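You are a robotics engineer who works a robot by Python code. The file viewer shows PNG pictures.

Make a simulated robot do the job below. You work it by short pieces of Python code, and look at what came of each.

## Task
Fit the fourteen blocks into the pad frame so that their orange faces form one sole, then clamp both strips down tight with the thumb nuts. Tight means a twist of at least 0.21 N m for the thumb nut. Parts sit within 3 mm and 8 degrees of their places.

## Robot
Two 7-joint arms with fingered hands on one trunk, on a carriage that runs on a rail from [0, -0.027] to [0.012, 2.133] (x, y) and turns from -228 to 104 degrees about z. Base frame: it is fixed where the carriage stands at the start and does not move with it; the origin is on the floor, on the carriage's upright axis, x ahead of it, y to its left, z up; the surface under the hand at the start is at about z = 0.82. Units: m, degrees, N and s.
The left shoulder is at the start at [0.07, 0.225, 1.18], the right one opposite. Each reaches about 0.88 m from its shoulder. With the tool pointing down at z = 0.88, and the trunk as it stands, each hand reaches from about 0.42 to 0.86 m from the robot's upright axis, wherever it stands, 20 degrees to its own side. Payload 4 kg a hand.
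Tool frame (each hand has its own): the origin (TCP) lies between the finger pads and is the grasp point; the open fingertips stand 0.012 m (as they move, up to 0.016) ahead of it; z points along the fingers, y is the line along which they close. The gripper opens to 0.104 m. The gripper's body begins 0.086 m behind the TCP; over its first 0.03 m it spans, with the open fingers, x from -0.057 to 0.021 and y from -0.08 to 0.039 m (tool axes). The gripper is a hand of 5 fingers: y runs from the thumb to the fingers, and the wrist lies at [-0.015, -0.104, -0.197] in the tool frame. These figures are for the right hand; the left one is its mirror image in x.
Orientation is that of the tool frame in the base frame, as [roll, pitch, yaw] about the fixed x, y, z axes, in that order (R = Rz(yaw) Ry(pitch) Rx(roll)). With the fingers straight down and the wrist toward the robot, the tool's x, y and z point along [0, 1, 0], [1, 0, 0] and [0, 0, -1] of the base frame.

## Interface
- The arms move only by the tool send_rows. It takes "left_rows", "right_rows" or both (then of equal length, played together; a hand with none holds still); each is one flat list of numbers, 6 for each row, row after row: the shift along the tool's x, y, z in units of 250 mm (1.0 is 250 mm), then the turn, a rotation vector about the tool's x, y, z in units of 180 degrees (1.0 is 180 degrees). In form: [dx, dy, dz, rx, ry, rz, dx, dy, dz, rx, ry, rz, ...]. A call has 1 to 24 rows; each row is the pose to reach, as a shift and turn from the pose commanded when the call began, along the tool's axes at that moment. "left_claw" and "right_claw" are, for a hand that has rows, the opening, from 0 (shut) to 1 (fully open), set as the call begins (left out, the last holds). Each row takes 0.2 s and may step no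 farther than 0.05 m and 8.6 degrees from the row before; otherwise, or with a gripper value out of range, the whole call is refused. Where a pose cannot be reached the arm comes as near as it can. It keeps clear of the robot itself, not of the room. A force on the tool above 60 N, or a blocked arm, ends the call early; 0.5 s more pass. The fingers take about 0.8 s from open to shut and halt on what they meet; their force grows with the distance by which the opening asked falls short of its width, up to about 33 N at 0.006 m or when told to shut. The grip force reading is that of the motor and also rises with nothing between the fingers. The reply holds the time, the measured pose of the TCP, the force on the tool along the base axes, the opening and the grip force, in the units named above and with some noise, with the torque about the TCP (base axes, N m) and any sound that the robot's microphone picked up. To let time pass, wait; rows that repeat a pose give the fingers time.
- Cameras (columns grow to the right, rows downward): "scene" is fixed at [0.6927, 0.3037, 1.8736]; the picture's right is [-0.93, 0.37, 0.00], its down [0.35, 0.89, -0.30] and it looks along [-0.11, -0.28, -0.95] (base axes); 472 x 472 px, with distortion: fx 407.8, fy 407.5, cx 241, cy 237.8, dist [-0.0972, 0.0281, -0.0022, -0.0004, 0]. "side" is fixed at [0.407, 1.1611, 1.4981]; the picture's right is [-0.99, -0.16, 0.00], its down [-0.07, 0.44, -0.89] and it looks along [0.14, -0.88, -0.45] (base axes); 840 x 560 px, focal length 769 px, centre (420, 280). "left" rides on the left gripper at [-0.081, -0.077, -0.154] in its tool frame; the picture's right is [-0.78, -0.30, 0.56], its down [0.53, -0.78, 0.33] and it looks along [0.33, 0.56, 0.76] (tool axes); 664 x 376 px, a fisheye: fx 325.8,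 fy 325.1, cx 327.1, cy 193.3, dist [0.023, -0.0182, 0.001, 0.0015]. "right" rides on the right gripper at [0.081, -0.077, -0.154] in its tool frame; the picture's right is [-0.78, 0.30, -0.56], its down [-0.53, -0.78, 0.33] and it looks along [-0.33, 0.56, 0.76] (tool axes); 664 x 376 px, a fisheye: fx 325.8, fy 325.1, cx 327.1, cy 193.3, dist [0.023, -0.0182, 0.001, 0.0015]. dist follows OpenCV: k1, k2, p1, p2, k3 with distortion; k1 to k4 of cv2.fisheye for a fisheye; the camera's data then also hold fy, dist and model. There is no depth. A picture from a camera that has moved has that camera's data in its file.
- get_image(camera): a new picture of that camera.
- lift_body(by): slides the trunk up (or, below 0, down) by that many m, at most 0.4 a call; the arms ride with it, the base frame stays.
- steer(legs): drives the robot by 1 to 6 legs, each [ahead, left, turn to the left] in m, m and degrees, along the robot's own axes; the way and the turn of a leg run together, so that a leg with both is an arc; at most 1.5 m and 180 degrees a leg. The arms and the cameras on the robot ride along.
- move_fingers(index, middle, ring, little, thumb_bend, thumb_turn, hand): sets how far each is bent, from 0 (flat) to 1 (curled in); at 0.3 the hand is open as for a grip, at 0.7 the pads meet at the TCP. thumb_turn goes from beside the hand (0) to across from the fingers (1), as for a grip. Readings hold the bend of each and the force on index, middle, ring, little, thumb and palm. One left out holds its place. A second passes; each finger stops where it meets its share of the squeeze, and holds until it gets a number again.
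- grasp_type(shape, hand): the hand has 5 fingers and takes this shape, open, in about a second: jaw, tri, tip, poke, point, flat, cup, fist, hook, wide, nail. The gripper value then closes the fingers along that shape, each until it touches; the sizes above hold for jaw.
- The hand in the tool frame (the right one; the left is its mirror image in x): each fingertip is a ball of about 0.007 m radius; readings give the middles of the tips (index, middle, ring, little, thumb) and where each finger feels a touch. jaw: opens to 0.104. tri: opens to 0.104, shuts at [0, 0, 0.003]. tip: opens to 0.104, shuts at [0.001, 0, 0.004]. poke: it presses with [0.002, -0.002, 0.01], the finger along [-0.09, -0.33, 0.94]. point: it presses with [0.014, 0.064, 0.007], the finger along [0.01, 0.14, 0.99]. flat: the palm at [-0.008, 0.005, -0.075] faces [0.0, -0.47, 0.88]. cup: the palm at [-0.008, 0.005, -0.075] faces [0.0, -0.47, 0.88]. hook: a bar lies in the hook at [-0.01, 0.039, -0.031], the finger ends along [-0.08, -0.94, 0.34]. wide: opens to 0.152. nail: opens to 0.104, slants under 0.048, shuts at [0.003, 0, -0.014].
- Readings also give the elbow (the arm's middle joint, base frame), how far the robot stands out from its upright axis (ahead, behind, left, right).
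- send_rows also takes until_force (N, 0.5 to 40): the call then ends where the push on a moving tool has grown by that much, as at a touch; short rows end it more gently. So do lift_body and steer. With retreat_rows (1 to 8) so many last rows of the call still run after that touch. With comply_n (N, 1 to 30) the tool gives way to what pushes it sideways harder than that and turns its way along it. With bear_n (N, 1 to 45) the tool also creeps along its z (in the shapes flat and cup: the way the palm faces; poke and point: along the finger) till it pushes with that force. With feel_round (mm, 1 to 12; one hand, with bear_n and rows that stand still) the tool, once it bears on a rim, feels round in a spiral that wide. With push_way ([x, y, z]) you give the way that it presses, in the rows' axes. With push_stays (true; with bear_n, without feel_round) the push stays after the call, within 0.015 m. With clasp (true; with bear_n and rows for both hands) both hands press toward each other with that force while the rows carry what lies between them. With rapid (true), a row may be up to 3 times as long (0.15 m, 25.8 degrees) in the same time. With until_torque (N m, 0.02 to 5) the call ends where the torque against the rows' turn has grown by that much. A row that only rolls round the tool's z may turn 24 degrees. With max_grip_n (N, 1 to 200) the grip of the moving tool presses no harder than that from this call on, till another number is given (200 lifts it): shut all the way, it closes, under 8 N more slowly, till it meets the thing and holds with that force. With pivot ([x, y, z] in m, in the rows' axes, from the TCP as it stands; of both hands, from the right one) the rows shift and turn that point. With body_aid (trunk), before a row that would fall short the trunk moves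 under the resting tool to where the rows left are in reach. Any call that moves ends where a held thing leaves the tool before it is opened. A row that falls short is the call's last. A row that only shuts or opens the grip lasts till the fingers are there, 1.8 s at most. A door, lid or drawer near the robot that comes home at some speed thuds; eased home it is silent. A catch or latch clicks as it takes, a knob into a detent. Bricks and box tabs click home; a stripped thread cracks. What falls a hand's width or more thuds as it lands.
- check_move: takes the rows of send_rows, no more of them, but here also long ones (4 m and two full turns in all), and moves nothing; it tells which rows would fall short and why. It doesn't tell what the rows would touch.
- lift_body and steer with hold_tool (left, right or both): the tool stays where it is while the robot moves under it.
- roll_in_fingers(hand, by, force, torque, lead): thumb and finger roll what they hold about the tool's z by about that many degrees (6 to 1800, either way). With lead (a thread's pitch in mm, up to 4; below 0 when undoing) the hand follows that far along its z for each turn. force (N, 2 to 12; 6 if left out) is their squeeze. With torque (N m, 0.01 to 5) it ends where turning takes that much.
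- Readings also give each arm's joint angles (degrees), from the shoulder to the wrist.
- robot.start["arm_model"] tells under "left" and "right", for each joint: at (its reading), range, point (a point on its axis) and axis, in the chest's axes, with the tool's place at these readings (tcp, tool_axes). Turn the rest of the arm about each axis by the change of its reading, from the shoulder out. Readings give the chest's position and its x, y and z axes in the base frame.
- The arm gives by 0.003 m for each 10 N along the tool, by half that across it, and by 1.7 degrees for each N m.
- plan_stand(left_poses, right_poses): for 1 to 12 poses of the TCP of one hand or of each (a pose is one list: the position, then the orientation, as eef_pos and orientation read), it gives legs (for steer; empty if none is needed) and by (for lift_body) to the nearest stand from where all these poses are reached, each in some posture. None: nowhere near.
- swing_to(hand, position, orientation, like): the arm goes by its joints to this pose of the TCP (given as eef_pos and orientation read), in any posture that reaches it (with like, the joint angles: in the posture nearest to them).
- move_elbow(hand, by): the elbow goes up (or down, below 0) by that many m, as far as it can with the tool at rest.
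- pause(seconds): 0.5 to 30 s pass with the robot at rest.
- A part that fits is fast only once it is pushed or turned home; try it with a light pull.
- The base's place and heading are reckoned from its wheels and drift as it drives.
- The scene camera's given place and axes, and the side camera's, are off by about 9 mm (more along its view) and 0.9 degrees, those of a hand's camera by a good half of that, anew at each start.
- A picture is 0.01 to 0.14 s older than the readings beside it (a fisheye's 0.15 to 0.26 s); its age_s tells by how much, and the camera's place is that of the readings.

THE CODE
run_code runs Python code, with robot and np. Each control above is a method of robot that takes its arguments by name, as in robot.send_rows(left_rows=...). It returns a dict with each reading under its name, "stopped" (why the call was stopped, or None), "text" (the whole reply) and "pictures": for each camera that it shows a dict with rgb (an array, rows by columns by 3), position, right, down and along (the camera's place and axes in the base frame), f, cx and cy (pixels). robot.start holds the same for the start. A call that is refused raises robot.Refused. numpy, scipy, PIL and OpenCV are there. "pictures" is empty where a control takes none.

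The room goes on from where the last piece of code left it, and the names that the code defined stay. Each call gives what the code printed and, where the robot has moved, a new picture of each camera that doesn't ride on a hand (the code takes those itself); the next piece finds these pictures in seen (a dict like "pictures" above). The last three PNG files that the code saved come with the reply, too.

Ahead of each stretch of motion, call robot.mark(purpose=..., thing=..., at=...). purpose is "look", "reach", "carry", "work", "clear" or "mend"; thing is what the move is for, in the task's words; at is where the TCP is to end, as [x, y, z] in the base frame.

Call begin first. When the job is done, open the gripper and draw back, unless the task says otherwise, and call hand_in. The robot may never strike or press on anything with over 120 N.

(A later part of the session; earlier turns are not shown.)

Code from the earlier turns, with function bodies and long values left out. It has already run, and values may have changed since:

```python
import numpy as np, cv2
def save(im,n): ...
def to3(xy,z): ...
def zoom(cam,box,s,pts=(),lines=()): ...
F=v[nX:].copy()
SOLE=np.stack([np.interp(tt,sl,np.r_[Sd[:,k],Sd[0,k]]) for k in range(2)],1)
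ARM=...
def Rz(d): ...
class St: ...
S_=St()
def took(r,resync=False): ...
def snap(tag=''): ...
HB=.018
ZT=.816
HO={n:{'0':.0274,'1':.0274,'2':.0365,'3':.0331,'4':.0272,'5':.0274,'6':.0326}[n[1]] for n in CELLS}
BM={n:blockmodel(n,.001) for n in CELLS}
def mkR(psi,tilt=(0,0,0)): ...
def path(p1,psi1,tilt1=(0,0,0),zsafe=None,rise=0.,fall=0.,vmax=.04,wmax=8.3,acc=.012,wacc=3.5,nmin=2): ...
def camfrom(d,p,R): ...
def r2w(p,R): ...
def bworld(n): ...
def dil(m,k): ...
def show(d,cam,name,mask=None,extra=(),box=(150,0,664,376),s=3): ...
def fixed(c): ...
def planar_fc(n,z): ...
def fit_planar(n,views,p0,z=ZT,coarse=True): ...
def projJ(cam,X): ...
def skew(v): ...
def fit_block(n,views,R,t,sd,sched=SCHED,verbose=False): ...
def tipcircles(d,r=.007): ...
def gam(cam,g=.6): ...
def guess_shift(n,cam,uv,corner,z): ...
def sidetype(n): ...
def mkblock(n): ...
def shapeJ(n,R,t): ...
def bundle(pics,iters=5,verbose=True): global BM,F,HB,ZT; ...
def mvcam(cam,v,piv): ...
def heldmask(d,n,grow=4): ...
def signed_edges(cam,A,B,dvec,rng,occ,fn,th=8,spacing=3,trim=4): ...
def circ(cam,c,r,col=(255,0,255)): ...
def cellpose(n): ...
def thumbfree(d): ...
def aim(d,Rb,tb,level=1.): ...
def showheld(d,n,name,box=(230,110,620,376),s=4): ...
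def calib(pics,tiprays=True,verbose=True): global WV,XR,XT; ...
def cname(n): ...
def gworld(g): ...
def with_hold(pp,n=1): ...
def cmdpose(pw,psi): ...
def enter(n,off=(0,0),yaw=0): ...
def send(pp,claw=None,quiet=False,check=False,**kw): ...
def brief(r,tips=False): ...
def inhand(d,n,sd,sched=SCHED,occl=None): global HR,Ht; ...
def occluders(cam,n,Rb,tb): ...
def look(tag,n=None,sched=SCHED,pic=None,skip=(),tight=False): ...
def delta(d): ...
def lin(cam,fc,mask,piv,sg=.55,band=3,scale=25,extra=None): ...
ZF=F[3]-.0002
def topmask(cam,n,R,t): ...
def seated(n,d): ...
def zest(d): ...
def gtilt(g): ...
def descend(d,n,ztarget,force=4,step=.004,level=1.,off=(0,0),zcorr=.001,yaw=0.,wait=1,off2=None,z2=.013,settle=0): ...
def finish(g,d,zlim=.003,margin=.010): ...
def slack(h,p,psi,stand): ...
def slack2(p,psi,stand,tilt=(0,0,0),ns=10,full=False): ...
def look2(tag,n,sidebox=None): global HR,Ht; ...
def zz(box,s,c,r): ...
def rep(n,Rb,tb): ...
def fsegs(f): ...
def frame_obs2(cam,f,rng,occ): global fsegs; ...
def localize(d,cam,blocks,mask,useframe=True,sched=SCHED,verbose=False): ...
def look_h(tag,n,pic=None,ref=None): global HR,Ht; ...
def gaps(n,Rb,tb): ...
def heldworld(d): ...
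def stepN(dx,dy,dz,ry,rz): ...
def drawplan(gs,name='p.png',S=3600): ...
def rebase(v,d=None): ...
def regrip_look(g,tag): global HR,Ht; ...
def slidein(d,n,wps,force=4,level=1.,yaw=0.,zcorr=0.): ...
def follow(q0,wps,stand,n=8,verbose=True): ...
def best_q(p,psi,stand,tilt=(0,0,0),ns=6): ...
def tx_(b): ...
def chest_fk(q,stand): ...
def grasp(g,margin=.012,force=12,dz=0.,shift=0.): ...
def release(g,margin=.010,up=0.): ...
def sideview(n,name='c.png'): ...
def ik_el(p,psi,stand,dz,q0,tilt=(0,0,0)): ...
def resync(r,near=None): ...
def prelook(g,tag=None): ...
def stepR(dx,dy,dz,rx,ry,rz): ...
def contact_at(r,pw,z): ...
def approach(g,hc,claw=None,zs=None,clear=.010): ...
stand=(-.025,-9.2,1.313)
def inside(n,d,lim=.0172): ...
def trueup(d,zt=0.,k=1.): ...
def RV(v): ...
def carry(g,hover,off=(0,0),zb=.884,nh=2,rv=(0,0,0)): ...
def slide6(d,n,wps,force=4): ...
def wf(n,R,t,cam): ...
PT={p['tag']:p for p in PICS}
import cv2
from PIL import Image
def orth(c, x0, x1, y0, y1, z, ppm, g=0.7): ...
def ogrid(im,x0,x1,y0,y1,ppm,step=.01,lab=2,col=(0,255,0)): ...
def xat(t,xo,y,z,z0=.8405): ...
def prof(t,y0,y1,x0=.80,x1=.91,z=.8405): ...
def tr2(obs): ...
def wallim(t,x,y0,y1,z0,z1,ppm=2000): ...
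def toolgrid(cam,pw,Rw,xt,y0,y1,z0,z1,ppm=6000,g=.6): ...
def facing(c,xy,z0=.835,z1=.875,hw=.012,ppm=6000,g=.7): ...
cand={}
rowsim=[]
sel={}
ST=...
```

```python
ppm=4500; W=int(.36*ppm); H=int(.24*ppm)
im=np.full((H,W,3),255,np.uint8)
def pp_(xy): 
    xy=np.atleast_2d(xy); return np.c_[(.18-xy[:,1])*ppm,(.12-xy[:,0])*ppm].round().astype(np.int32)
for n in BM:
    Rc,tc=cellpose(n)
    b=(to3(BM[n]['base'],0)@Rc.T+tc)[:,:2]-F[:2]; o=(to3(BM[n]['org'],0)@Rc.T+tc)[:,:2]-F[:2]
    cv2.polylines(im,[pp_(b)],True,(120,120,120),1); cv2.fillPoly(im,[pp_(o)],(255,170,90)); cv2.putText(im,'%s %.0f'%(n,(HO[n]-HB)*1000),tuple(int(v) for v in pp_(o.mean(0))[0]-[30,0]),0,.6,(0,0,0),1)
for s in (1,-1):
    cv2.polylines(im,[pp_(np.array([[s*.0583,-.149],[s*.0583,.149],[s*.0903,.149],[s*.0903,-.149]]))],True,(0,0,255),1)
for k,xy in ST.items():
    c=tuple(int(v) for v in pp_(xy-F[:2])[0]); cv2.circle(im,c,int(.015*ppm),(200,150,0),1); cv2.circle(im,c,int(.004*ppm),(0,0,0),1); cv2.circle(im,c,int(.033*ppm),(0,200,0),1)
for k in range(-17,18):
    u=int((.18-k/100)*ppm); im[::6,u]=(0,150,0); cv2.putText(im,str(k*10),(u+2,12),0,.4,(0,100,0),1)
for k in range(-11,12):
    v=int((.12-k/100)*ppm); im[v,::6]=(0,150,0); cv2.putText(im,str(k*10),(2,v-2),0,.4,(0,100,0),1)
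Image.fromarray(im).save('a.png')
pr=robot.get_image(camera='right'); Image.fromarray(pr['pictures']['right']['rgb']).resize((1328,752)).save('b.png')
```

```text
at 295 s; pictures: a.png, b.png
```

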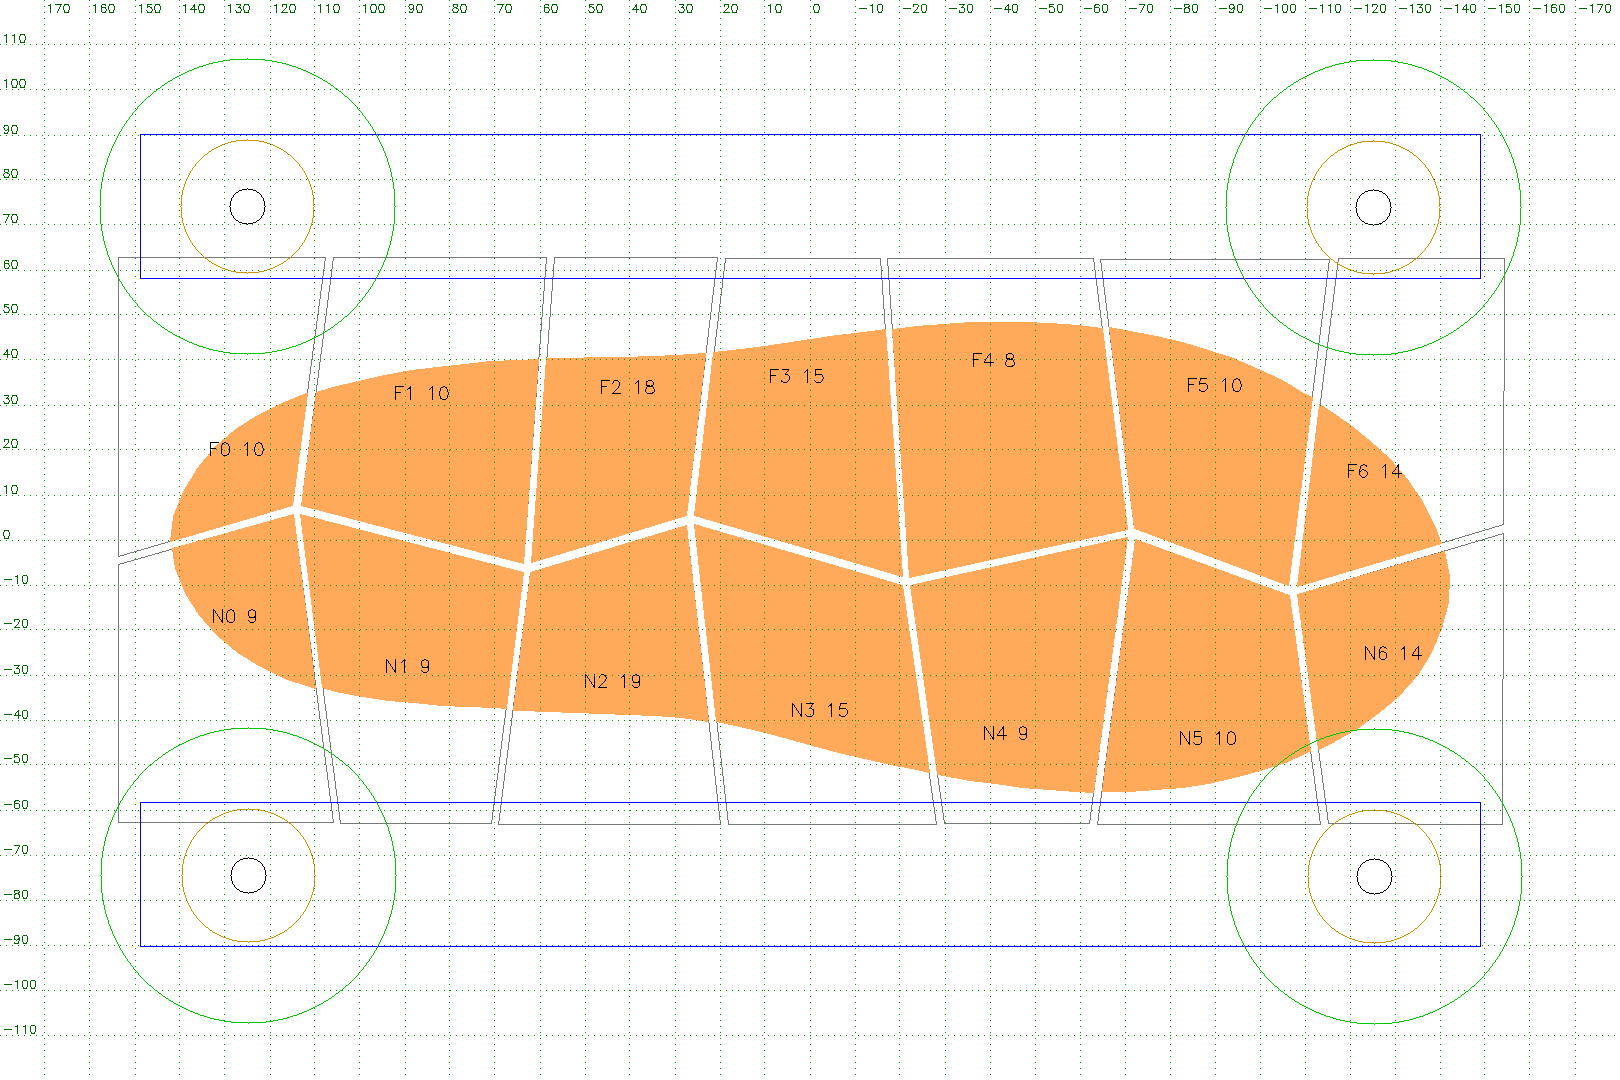

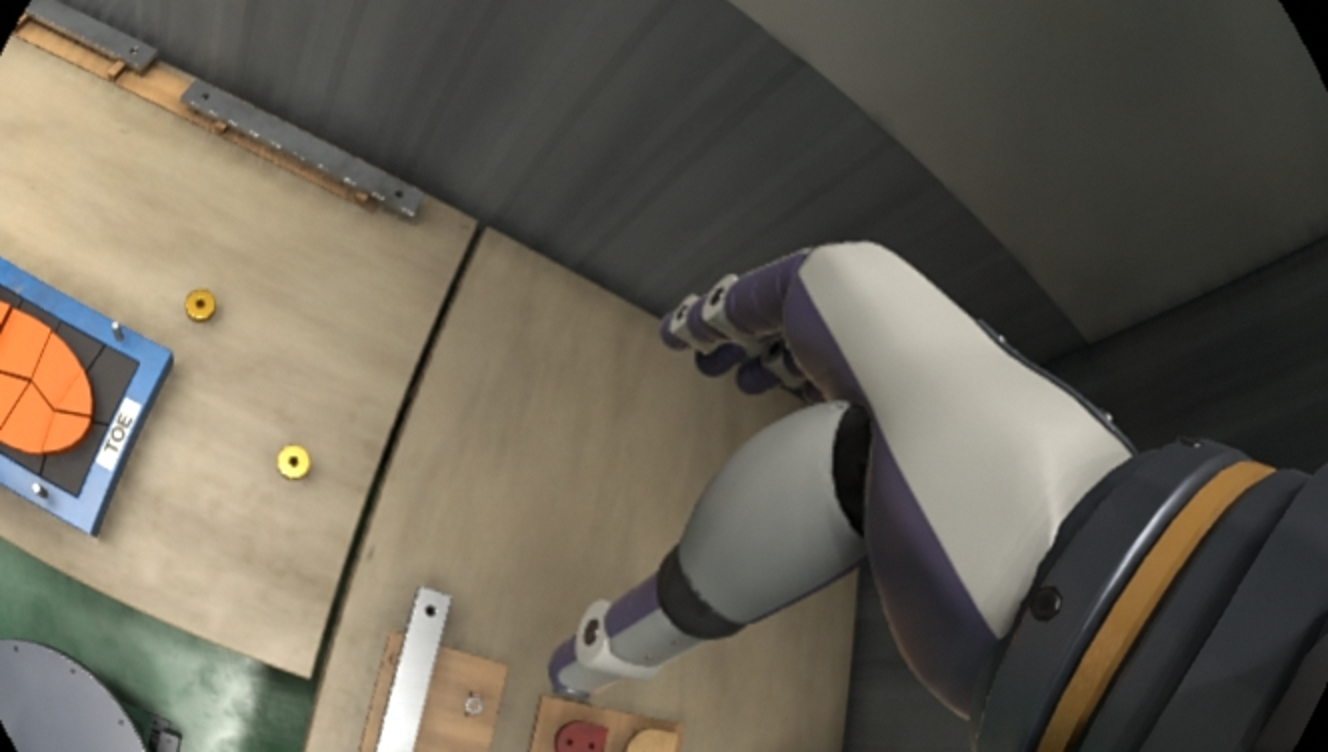

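```python
print(mkR(0,(-9,0,0)).round(3))
tp={'s1drag':((.835,.201,.845),1,(-8,0,0)),'s1grip':((.842,.201,.84),1,(0,0,0)),'s1up':((.80,.18,.90),1,(0,0,0)),'far':((.581,.002,.866),0,(0,0,0)),'s2':((.84,-.167,.84),0,(-9,0,0)),'s2up':((.82,-.16,.90),0,(-9,0,0)),'near':((.432,.002,.866),0,(-9,0,0))}
for st in [stand,(-.025,-9.2,1.25),(-.025,-20,1.313),(-.025,-25,1.27),(-.025,-35,1.27)]:
    out=[]
    for k,(p,psi,tl) in tp.items():
        b=best_q(np.array(p),psi,st,tl,ns=5); out.append('%s %s'%(k,(b[0],b[2]) if b[1] is not None else 'X'))
    print(st,out)
```

```text
[[ 0.    -0.911  0.412]
 [ 1.     0.     0.   ]
 [ 0.     0.412  0.911]]
(-0.025, -9.2, 1.313) ['s1drag X', 's1grip X', 's1up (41, 4)', 'far (46, 6)', 's2 X', 's2up X', 'near X']
(-0.025, -9.2, 1.25) ['s1drag X', 's1grip X', 's1up (50, 4)', 'far (40, 6)', 's2 X', 's2up X', 'near X']
(-0.025, -20, 1.313) ['s1drag X', 's1grip (17, 4)', "s1up (44, 's')", 'far (40, 4)', 's2 X', 's2up X', 'near X']
(-0.025, -25, 1.27) ['s1drag X', "s1grip (35, 's')", "s1up (48, 's')", 'far (31, 4)', 's2 X', 's2up X', 'near X']
(-0.025, -35, 1.27) ['s1drag X', "s1grip (33, 's')", "s1up (40, 's')", 'far (25, 4)', 's2 X', 's2up X', 'near X']
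at 295 s; pictures: none, as the robot has not moved
```

```python
TL=lambda a,b=0,c=0: tuple(np.radians([a,b,c]))
print(mkR(0,TL(-9)).round(3))
tp={'s1drag':((.835,.201,.845),1,TL(-8)),'s1grip':((.842,.201,.84),1,TL(-2)),'far':((.581,.002,.866),0,TL(-2)),'s2':((.84,-.167,.84),0,TL(-9)),'near':((.432,.002,.866),0,TL(-9))}
for st in [stand,(-.025,-9.2,1.25),(-.025,-9.2,1.2),(-.025,-20,1.313),(-.025,-20,1.25),(-.025,-20,1.2),(-.025,-28,1.25),(-.025,-35,1.27),(-.025,-35,1.22)]:
    out=[]
    for k,(p,psi,tl) in tp.items():
        b=best_q(np.array(p),psi,st,tl,ns=4); out.append('%s %s'%(k,(b[0],b[2],int(np.degrees(b[1][3]))) if b[1] is not None else 'X'))
    print(st,out)
print(np.degrees(ARM['left']['rg']).round())
```

```text
[[ 0.     0.988  0.156]
 [ 1.     0.     0.   ]
 [ 0.     0.156 -0.988]]
(-0.025, -9.2, 1.313) ['s1drag X', 's1grip X', 'far (45, 6, 95)', 's2 X', 'near (25, 6, 118)']
(-0.025, -9.2, 1.25) ["s1drag (32, 's', 36)", 's1grip (5, 4, 7)', 'far (39, 6, 102)', 's2 X', 'near (16, 4, 127)']
(-0.025, -9.2, 1.2) ["s1drag (42, 's', 45)", 's1grip (28, 4, 30)', 'far (33, 6, 106)', 's2 X', 'near (10, 4, 133)']
(-0.025, -20, 1.313) ["s1drag (27, 's', 40)", 's1grip (23, 4, 25)', 'far (40, 4, 103)', 's2 X', 'near (19, 4, 124)']
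(-0.025, -20, 1.25) ["s1drag (37, 's', 53)", "s1grip (38, 's', 43)", 'far (32, 4, 111)', 's2 X', 'near (10, 4, 133)']
(-0.025, -20, 1.2) ["s1drag (42, 's', 60)", "s1grip (43, 's', 50)", 'far (28, 4, 115)', 's2 X', 'near X']
(-0.025, -28, 1.25) ["s1drag (34, 's', 62)", "s1grip (36, 's', 53)", 'far (26, 4, 117)', 's2 (20, 4, 22)', 'near (5, 4, 138)']
(-0.025, -35, 1.27) ["s1drag (27, 's', 64)", "s1grip (30, 's', 56)", 'far (24, 4, 119)', 's2 (35, 4, 37)', 'near (5, 4, 138)']
(-0.025, -35, 1.22) ["s1drag (34, 's', 70)", "s1grip (39, 's', 63)", 'far (19, 4, 124)', 's2 (45, 4, 47)', 'near X']
[[ -66.  170.]
 [ -23.  147.]
 [-147.  147.]
 [   2.  144.]
 [-164.  164.]
 [-115.  115.]
 [-172.  172.]]
at 295 s; pictures: none, as the robot has not moved
```

```python
import glob,re,os
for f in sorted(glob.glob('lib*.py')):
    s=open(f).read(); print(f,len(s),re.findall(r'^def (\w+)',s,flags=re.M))
for n in ['look','look_h','localise','snap','path','show']:
    f=globals().get(n)
    if f: print(n,f.__code__.co_filename,f.__code__.co_firstlineno)
```

```text
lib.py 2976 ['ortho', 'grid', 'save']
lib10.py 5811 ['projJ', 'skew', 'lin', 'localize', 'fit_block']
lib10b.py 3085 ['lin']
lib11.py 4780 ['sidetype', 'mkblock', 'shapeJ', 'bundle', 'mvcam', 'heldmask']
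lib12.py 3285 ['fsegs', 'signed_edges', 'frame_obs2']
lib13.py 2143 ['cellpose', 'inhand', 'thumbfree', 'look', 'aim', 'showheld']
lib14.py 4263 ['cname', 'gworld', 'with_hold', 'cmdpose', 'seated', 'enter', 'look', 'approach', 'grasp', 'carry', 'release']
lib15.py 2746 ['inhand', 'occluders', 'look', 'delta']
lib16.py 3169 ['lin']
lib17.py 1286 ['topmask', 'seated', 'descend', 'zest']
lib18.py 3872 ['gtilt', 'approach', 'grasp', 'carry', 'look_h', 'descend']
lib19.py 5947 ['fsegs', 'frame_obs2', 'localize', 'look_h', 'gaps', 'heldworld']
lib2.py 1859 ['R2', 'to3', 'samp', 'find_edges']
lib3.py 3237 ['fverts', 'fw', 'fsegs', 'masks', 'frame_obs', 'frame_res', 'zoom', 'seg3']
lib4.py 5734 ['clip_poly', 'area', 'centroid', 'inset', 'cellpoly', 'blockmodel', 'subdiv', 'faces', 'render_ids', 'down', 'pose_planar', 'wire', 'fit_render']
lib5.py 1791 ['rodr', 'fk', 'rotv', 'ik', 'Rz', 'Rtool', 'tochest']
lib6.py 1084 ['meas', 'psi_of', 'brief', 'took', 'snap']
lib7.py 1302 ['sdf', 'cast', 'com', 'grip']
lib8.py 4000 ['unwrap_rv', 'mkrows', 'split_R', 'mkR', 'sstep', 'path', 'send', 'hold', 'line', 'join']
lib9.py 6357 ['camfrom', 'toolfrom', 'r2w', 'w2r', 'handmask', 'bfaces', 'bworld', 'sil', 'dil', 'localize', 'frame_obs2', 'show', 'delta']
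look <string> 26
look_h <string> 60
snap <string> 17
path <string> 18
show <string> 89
at 295 s; pictures: none, as the robot has not moved
```

```python
def src(f,n):
    s=open(f).read(); m=re.search(r'^def %s\(.*?(?=^\S)'%n,s+'\nX',flags=re.M|re.S); print(m.group(0))
src('lib15.py','look'); src('lib15.py','delta'); src('lib19.py','localize'); src('lib9.py','handmask'); src('lib14.py','cmdpose')
```

```text
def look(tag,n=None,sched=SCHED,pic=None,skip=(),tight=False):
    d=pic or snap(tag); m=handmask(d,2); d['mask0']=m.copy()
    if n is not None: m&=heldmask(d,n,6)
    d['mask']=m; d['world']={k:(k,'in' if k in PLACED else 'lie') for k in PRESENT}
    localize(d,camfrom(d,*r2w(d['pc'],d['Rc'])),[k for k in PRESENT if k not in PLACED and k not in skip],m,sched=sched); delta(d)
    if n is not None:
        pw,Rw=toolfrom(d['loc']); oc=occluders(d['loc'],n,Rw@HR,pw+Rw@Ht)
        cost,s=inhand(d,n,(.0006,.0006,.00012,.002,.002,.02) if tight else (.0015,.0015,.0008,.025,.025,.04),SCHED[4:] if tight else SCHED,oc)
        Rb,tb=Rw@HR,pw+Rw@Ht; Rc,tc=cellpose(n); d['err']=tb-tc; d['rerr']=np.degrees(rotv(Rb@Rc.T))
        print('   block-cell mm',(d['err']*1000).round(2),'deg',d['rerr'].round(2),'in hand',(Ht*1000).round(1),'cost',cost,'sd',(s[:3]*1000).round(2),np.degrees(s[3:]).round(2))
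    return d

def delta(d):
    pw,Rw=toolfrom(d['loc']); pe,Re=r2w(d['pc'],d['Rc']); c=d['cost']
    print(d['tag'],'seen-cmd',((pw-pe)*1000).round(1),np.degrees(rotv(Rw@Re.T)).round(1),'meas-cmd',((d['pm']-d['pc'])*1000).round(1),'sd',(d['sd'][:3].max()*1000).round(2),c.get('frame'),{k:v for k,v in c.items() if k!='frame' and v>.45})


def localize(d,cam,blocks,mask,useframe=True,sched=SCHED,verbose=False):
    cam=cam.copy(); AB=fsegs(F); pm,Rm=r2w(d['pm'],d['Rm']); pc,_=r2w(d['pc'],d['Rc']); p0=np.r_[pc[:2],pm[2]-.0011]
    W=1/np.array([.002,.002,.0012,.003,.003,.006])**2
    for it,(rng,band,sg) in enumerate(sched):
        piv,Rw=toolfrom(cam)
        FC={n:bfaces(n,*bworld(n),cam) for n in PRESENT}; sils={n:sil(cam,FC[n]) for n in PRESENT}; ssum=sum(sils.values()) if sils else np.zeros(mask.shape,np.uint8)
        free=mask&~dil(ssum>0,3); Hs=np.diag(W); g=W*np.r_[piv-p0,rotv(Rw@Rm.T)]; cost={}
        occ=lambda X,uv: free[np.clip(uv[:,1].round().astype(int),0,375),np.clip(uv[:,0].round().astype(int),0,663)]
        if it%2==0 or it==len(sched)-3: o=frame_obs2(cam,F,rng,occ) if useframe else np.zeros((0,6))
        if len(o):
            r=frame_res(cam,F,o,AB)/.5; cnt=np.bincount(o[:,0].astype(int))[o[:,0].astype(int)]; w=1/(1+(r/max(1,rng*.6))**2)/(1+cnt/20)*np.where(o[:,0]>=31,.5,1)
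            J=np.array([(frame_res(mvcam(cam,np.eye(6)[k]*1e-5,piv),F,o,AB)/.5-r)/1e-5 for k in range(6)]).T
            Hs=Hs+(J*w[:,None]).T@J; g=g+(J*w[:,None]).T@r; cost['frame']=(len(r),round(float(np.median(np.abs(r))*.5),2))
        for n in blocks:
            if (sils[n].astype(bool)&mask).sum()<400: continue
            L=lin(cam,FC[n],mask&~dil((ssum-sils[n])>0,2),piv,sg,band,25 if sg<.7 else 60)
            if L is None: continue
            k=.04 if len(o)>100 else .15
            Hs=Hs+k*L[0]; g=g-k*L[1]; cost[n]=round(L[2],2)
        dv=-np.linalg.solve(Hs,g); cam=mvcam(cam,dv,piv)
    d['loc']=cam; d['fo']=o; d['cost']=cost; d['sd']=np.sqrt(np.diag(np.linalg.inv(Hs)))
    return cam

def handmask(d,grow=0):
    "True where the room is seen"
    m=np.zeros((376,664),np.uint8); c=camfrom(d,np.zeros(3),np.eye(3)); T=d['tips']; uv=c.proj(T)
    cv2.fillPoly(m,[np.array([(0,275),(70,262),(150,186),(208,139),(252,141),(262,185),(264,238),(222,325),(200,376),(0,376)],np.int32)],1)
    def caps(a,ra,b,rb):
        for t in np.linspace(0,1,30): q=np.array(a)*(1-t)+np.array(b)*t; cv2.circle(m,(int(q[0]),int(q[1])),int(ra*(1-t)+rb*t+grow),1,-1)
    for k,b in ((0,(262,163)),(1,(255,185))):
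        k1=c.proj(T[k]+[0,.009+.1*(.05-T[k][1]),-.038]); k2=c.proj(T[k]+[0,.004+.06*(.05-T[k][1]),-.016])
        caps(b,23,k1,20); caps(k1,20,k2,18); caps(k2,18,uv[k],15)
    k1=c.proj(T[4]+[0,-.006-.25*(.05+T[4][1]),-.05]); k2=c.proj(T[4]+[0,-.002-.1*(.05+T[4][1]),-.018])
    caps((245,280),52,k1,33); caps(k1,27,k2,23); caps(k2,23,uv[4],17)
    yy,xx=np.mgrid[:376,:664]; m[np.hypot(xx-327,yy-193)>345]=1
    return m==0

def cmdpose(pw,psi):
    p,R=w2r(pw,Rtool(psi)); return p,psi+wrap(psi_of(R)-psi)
at 295 s; pictures: none, as the robot has not moved
```

```python
for n in ['mkrows','split_R','mkR','path','hold','line','join']: src('lib8.py',n)
src('lib6.py','took'); src('lib6.py','snap'); src('lib9.py','r2w'); src('lib9.py','w2r'); src('lib9.py','camfrom')
```

```text
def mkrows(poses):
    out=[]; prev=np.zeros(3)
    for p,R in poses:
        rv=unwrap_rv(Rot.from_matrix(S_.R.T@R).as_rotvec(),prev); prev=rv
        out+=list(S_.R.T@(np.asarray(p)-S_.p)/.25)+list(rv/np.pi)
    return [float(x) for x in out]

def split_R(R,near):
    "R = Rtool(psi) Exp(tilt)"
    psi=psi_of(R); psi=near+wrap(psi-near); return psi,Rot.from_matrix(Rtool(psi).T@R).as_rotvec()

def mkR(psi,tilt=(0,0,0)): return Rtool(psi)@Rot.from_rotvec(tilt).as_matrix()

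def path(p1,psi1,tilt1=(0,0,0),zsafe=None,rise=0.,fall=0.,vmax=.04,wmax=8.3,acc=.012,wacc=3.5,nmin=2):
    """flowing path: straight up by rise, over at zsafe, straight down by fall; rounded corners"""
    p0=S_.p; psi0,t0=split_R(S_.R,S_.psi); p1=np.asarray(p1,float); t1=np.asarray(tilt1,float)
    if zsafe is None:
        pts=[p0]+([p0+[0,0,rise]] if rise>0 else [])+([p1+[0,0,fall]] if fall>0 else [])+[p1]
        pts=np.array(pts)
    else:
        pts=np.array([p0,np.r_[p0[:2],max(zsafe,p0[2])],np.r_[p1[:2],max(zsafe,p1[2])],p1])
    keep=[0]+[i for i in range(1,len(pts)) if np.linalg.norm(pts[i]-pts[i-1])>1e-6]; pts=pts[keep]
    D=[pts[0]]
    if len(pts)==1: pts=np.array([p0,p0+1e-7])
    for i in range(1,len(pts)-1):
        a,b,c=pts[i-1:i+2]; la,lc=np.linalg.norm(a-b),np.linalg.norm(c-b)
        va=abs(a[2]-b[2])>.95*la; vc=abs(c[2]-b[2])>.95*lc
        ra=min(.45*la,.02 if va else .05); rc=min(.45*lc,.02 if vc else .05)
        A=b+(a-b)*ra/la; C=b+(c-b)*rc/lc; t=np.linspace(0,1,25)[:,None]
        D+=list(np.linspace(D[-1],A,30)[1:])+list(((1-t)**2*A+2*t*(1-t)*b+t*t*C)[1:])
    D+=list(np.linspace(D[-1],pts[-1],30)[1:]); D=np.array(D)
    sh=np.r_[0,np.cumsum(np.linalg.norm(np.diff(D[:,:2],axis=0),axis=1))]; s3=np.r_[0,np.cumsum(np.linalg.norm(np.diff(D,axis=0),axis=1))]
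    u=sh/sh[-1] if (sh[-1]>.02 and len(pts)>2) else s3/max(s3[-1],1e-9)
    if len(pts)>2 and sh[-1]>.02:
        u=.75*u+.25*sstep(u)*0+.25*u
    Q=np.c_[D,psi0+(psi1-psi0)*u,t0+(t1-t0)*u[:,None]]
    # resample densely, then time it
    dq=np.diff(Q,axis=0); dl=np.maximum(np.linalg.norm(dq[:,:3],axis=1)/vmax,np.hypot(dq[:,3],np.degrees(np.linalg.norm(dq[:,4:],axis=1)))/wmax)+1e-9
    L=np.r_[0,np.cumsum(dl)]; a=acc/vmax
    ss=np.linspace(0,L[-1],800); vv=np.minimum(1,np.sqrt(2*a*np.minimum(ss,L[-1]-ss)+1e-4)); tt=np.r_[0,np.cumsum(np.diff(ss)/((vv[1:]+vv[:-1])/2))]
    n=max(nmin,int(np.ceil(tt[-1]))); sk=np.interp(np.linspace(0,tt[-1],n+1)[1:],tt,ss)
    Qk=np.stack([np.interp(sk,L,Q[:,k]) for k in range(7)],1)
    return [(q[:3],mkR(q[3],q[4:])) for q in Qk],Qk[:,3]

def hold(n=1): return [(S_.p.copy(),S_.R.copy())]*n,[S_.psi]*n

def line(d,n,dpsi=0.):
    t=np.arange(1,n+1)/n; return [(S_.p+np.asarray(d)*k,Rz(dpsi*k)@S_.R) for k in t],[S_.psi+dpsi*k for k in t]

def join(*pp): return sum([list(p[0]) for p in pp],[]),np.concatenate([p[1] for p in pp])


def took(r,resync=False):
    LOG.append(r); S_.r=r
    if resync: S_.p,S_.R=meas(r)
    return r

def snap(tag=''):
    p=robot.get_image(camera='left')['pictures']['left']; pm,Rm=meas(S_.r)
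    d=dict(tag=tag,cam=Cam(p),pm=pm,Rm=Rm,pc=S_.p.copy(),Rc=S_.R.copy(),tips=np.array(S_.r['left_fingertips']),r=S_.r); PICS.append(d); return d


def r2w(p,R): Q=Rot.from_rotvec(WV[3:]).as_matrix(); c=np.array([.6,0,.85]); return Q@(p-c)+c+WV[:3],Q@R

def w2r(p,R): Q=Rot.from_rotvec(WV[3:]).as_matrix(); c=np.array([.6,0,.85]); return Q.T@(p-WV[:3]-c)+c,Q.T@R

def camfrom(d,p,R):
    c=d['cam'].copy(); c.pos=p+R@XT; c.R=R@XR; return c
at 295 s; pictures: none, as the robot has not moved
```

```python
for t,p in PT.items():
    if t.startswith(('grip','pre')) and p['r']['left_shape']=='tri':
        T_=np.array(p['r']['left_fingertips'])*1000; print(t,T_[[0,1,4],1].round(1),T_[[0,1,4],2].round(1),p['r']['left_finger_gap'],p['r']['left_grasp_force'])
tp={'s1drag':((.835,.201,.845),1,TL(-8)),'s1grip':((.842,.201,.84),1,TL(-2)),'far':((.581,.002,.866),0,TL(-2)),'s2':((.84,-.167,.84),0,TL(-11)),'near':((.432,.002,.88),0,TL(-10))}
for st in [(-.025,-18,1.29),(-.025,-22,1.313),(-.025,-33,1.29),(-.025,-38,1.313),(-.025,-42,1.313)]:
    out=[]
    for k,(p,psi,tl) in tp.items():
        b=best_q(np.array(p),psi,st,tl,ns=4); out.append('%s %s'%(k,(b[0],b[2],int(np.degrees(b[1][3]))) if b[1] is not None else 'X'))
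    print(st,out)
```

```text
preN2 [ 35.6  36.2 -37. ] [3.4 4.1 2.3] 0.058 0.0
preN2b [ 35.6  36.2 -37. ] [3.4 4.1 2.3] 0.058 0.0
preN2c [ 35.6  36.2 -37. ] [3.4 4.1 2.3] 0.058 0.1
preN2d [ 35.6  36.2 -37. ] [3.4 4.1 2.3] 0.058 0.1
gripN2 [ 21.5  23.7 -27. ] [4.  3.3 3.1] 0.0361 0.2
grip2N2 [ 17.7  22.3 -28.4] [3.5 4.3 2.4] 0.0321 9.1
preN3 [ 30.6  30.2 -30.9] [4.2 4.2 3.3] 0.0469 0.2
gripN3 [ 23.8  24.2 -24.9] [3.6 3.4 2.9] 0.0354 12.1
preN1 [ 32.9  33.4 -34.7] [4.1 3.6 3.3] 0.0515 0.0
gripN1 [ 21.9  21.6 -22.1] [4.1 3.  2.6] 0.0295 11.9
preF6 [ 29.2  30.4 -30.4] [4.5 3.9 3. ] 0.0451 0.1
gripF6 [ 25.4  24.6 -25.9] [3.6 3.2 3.7] 0.0349 12.0
preN6 [ 34.4  34.2 -34.4] [3.9 4.2 3.4] 0.054 0.1
gripN6 [ 25.8  26.9 -27.3] [4.2 4.5 3.3] 0.0397 11.5
preN5 [ 42.9  43.1 -43.1] [3.7 4.2 2.8] 0.0721 0.0
gripN5 [ 29.   25.2 -31.2] [3.7 4.  3.7] 0.042 12.7
preN4 [ 41.7  41.6 -42.9] [4.4 3.5 2.7] 0.0712 0.0
gripN4 [ 29.3  33.5 -32.9] [3.9 3.9 3.5] 0.0486 12.4
grip2N4 [ 29.3  33.5 -32. ] [3.9 3.9 2.4] 0.0472 11.9
grip3N4 [ 27.2  29.7 -30.9] [4.2 3.3 3.1] 0.0439 11.8
preF5 [ 37.2  38.7 -38.7] [4.3 4.1 3. ] 0.0609 0.1
pre2F5 [ 37.2  38.7 -38.7] [4.3 4.1 3. ] 0.0609 0.1
pre3F5 [ 37.2  38.7 -38.7] [4.3 4.1 3. ] 0.0609 0.1
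gripF5 [ 24.6  26.2 -27.5] [4.5 3.9 3.4] 0.0371 12.0
preF4 [ 51.1  51.1 -52.2] [3.9 4.1 3.1] 0.0873 0.1
gripF4 [ 38.2  35.8 -38.1] [4.2 3.9 2.4] 0.0597 11.4
preN0 [ 48.6  49.1 -49.8] [4.1 3.8 2.6] 0.0844 0.0
gripN0 [ 36.3  33.3 -37.2] [4.1 3.7 2.9] 0.0577 11.8
preF3 [ 43.3  42.6 -44. ] [4.3 3.8 3. ] 0.074 0.0
gripF3 [ 27.7  25.1 -28.6] [4.2 3.9 3.1] 0.04 11.4
preF2 [ 38.3  38.1 -39.3] [4.2 3.4 2. ] 0.0621 0.1
gripF2 [ 21.9  23.5 -26.8] [4.2 4.3 2.7] 0.0346 12.0
grip2F2 [ 22.8  24.2 -25.4] [5.2 3.9 3.1] 0.034 12.0
preF0 [ 38.8  40.8 -40.1] [4.  4.1 2.7] 0.064 0.1
gripF0 [ 23.9  24.3 -26.8] [4.2 3.2 3. ] 0.0374 11.7
preF1 [ 37.8  37.5 -37.7] [4.6 4.  2.7] 0.0588 0.0
gripF1 [ 26.5  23.2 -22.8] [4.1 3.5 1.9] 0.0343 12.0
(-0.025, -18, 1.29) ["s1drag (27, 's', 43)", 's1grip (26, 4, 28)', 'far (38, 4, 105)', 's2 X', 'near (14, 4, 129)']
(-0.025, -22, 1.313) ["s1drag (27, 's', 43)", 's1grip (28, 4, 30)', 'far (38, 4, 105)', 's2 X', 'near (16, 4, 127)']
(-0.025, -33, 1.29) ["s1drag (24, 's', 59)", "s1grip (38, 's', 51)", 'far (28, 4, 115)', 's2 (26, 4, 28)', 'near (7, 4, 136)']
(-0.025, -38, 1.313) ["s1drag (23, 's', 58)", "s1grip (21, 's', 50)", 'far (28, 4, 115)', 's2 (31, 4, 33)', 'near (9, 4, 134)']
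(-0.025, -42, 1.313) ["s1drag (20, 's', 60)", "s1grip (23, 's', 52)", 'far (26, 4, 117)', 's2 (39, 4, 41)', 'near (7, 4, 136)']
at 295 s; pictures: none, as the robot has not moved
```

```python
robot.mark(purpose='clear',thing='the last block',at=[float(x) for x in S_.p+[0.01,-0.01,.06]])
r=send(path(S_.p+[.02,-.01,.065],S_.psi+6,(0,0,0),rise=.035,acc=.016),claw=.066/.104)
robot.mark(purpose='reach',thing='the first strip',at=[.839,-.169,.844])
r=took(robot.steer(legs=[[0,0,-29]])); resync(r,S_.psi-29); brief(r,True)
print(r['robot x, y, heading'],r['chest position']); stand=(-.025,r['robot x, y, heading'][2],r['chest position'][2])
d=look('standD')
show(d,d['loc'],'a.png',box=(0,0,664,376),s=2)
sc=fixed('side'); zs=zoom(sc,(380,255,550,405),6); save(zs,'b.png')
```

```text
t 296.2  [0.5453, 0.0731, 0.9366] [179.3, 0.6, 91.9] F [0.7, -0.1, -0.5] gap 0.0654 grip 0.1 [0.0, 0.1, 0.1, 0.1, 0.0, 0.1] q [65, 48, -93, 114, 27, -74, 91]
t 297.9  [0.5236, -0.2015, 0.9361] [179.3, 0.5, 63.3] F [-0.8, -0.4, 1.1] gap 0.0654 grip 0.0 [0.1, 0.0, 0.0, 0.0, 0.0, 0.0] q [65, 48, -93, 114, 27, -74, 91]
   tips [[-0.0087, 0.0389, 0.0041], [0.0087, 0.0396, 0.0036], [0.0254, -0.0069, -0.0558], [0.0352, -0.0075, -0.0621], [-0.0004, -0.0407, 0.0034]] bend [0.45, 0.45, 0.95, 0.96, 0.45, 0.99]
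[-0.0036, -0.0226, -37.7] [-0.0016, -0.025, 1.3126]
standD seen-cmd [5.9 6.1 3. ] [ 0.1 -0.2  0.9] meas-cmd [ 0.8 -0.5  2.1] sd 1.11 (52, 0.18) {}
at 298 s; pictures: scene, side, a.png, b.png
```

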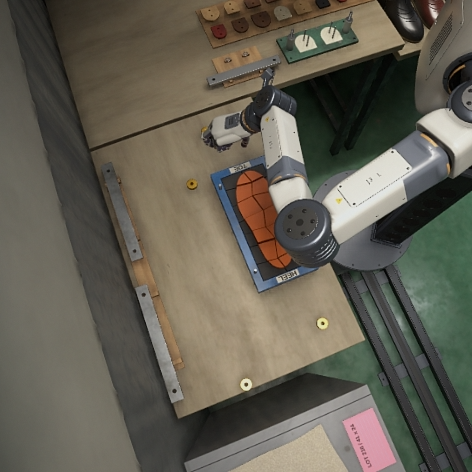

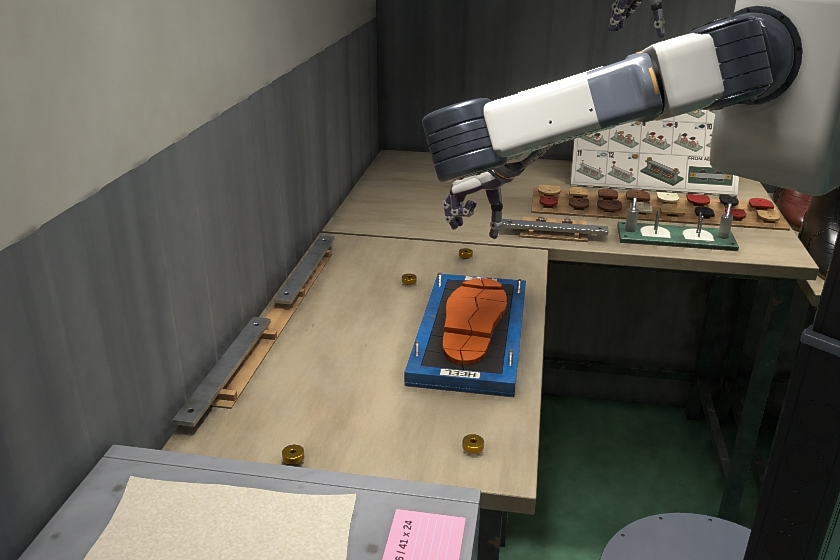

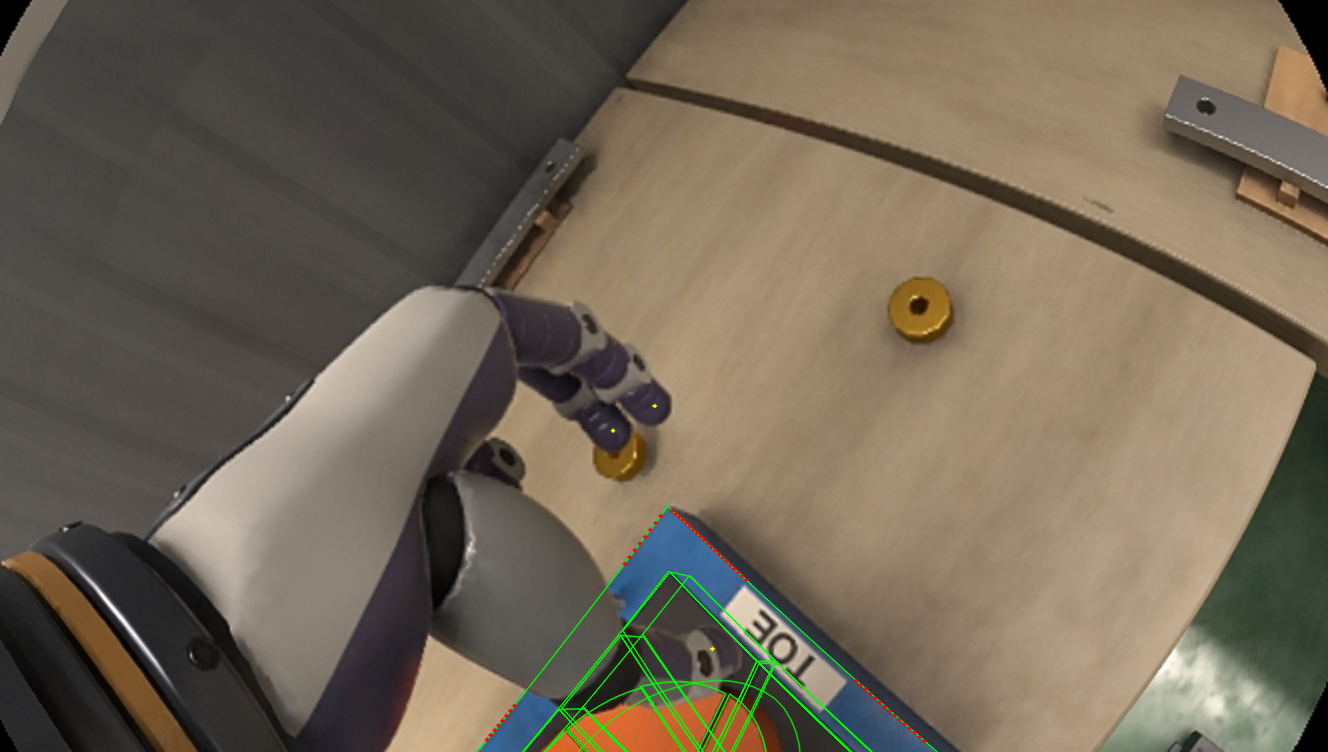

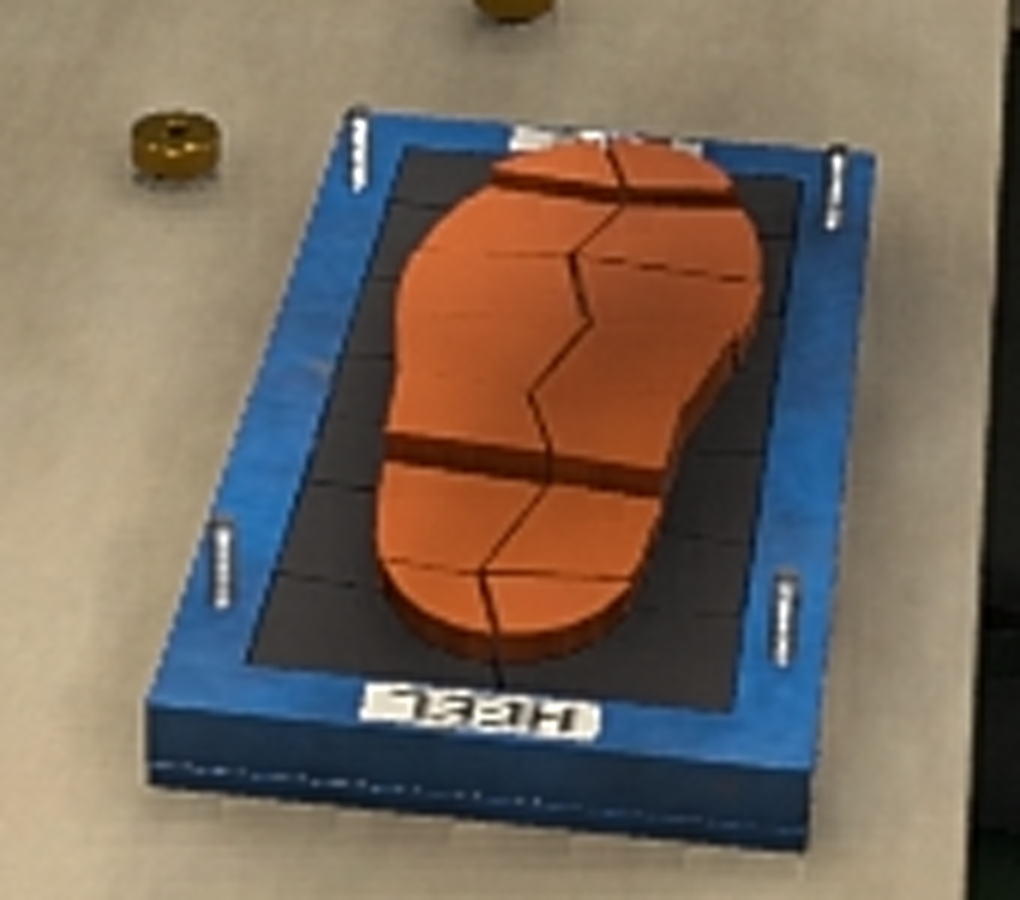

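```python
SZT=.8400; SW=.0316; STH=.008; SL=.2986; SH=.12515
STR={'s2':np.array([.8546,-.1687,0.]),'s1':np.array([.8702,.2014,np.arctan2(-(.8728-.8676),.25)])}
p,psi=cmdpose(np.array([.829,-.1697,.870]),0)
pp=with_hold(path(p,psi,TL(-12),fall=.0,acc=.014),2)
print(len(pp[0]))
r=send(pp,check=True)
d=snap('preS2'); c0=camfrom(d,*r2w(d['pm']-[0,0,.0011],d['Rm']))
def strip_pts():
    a,b=SW/2,SL/2
    return np.array([[a,-b,0],[a,b,0],[-a,b,0],[-a,-b,0],[a,-b,-STH],[a,b,-STH],[-a,b,-STH],[-a,-b,-STH]])
def strip_lines(Rs,ts):
    V_=strip_pts(); L_=[]
    for i,j in [(0,1),(1,2),(2,3),(3,0),(6,7),(7,4),(3,7),(0,4),(2,6)]:
        L_.append(np.linspace(V_[i],V_[j],40)@Rs.T+ts)
    th=np.linspace(0,2*np.pi,30)
    for s in (-1,1): L_.append(np.c_[.005*np.cos(th),s*SH+.005*np.sin(th),0*th]@Rs.T+ts)
    return L_
def draw(cam,L_,box=(0,0,664,376),s=2,name='a.png',g=.7,cols=None):
    im=cam.img[box[1]:box[3],box[0]:box[2]]; im=cv2.resize(np.ascontiguousarray(im),None,fx=s,fy=s,interpolation=cv2.INTER_CUBIC); im=(255*(im/255.)**g).astype(np.uint8)
    for i,l in enumerate(L_):
        uv=(cam.proj(l)+.5-np.array(box[:2]))*s-.5
        cv2.polylines(im,[(uv*16).round().astype(np.int32)],False,(0,255,0) if cols is None else cols[i],1,cv2.LINE_AA,4)
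    if name: Image.fromarray(im).save(name)
    return im
def spose(k): 
    x,y,a=STR[k]; return Rz(np.degrees(a)),np.array([x,y,SZT])
_=draw(c0,strip_lines(*spose('s2')),s=2)
```

```text
13
t 300.5  [0.8305, -0.1722, 0.8774] [168.0, 0.3, 90.0] F [-0.2, 0.0, 0.6] gap 0.0654 grip 0.1 [0.0, 0.0, 0.0, 0.0, 0.0, 0.0] q [64, 31, -90, 46, 26, -48, 88]
at 301 s; pictures: scene, side, a.png
```

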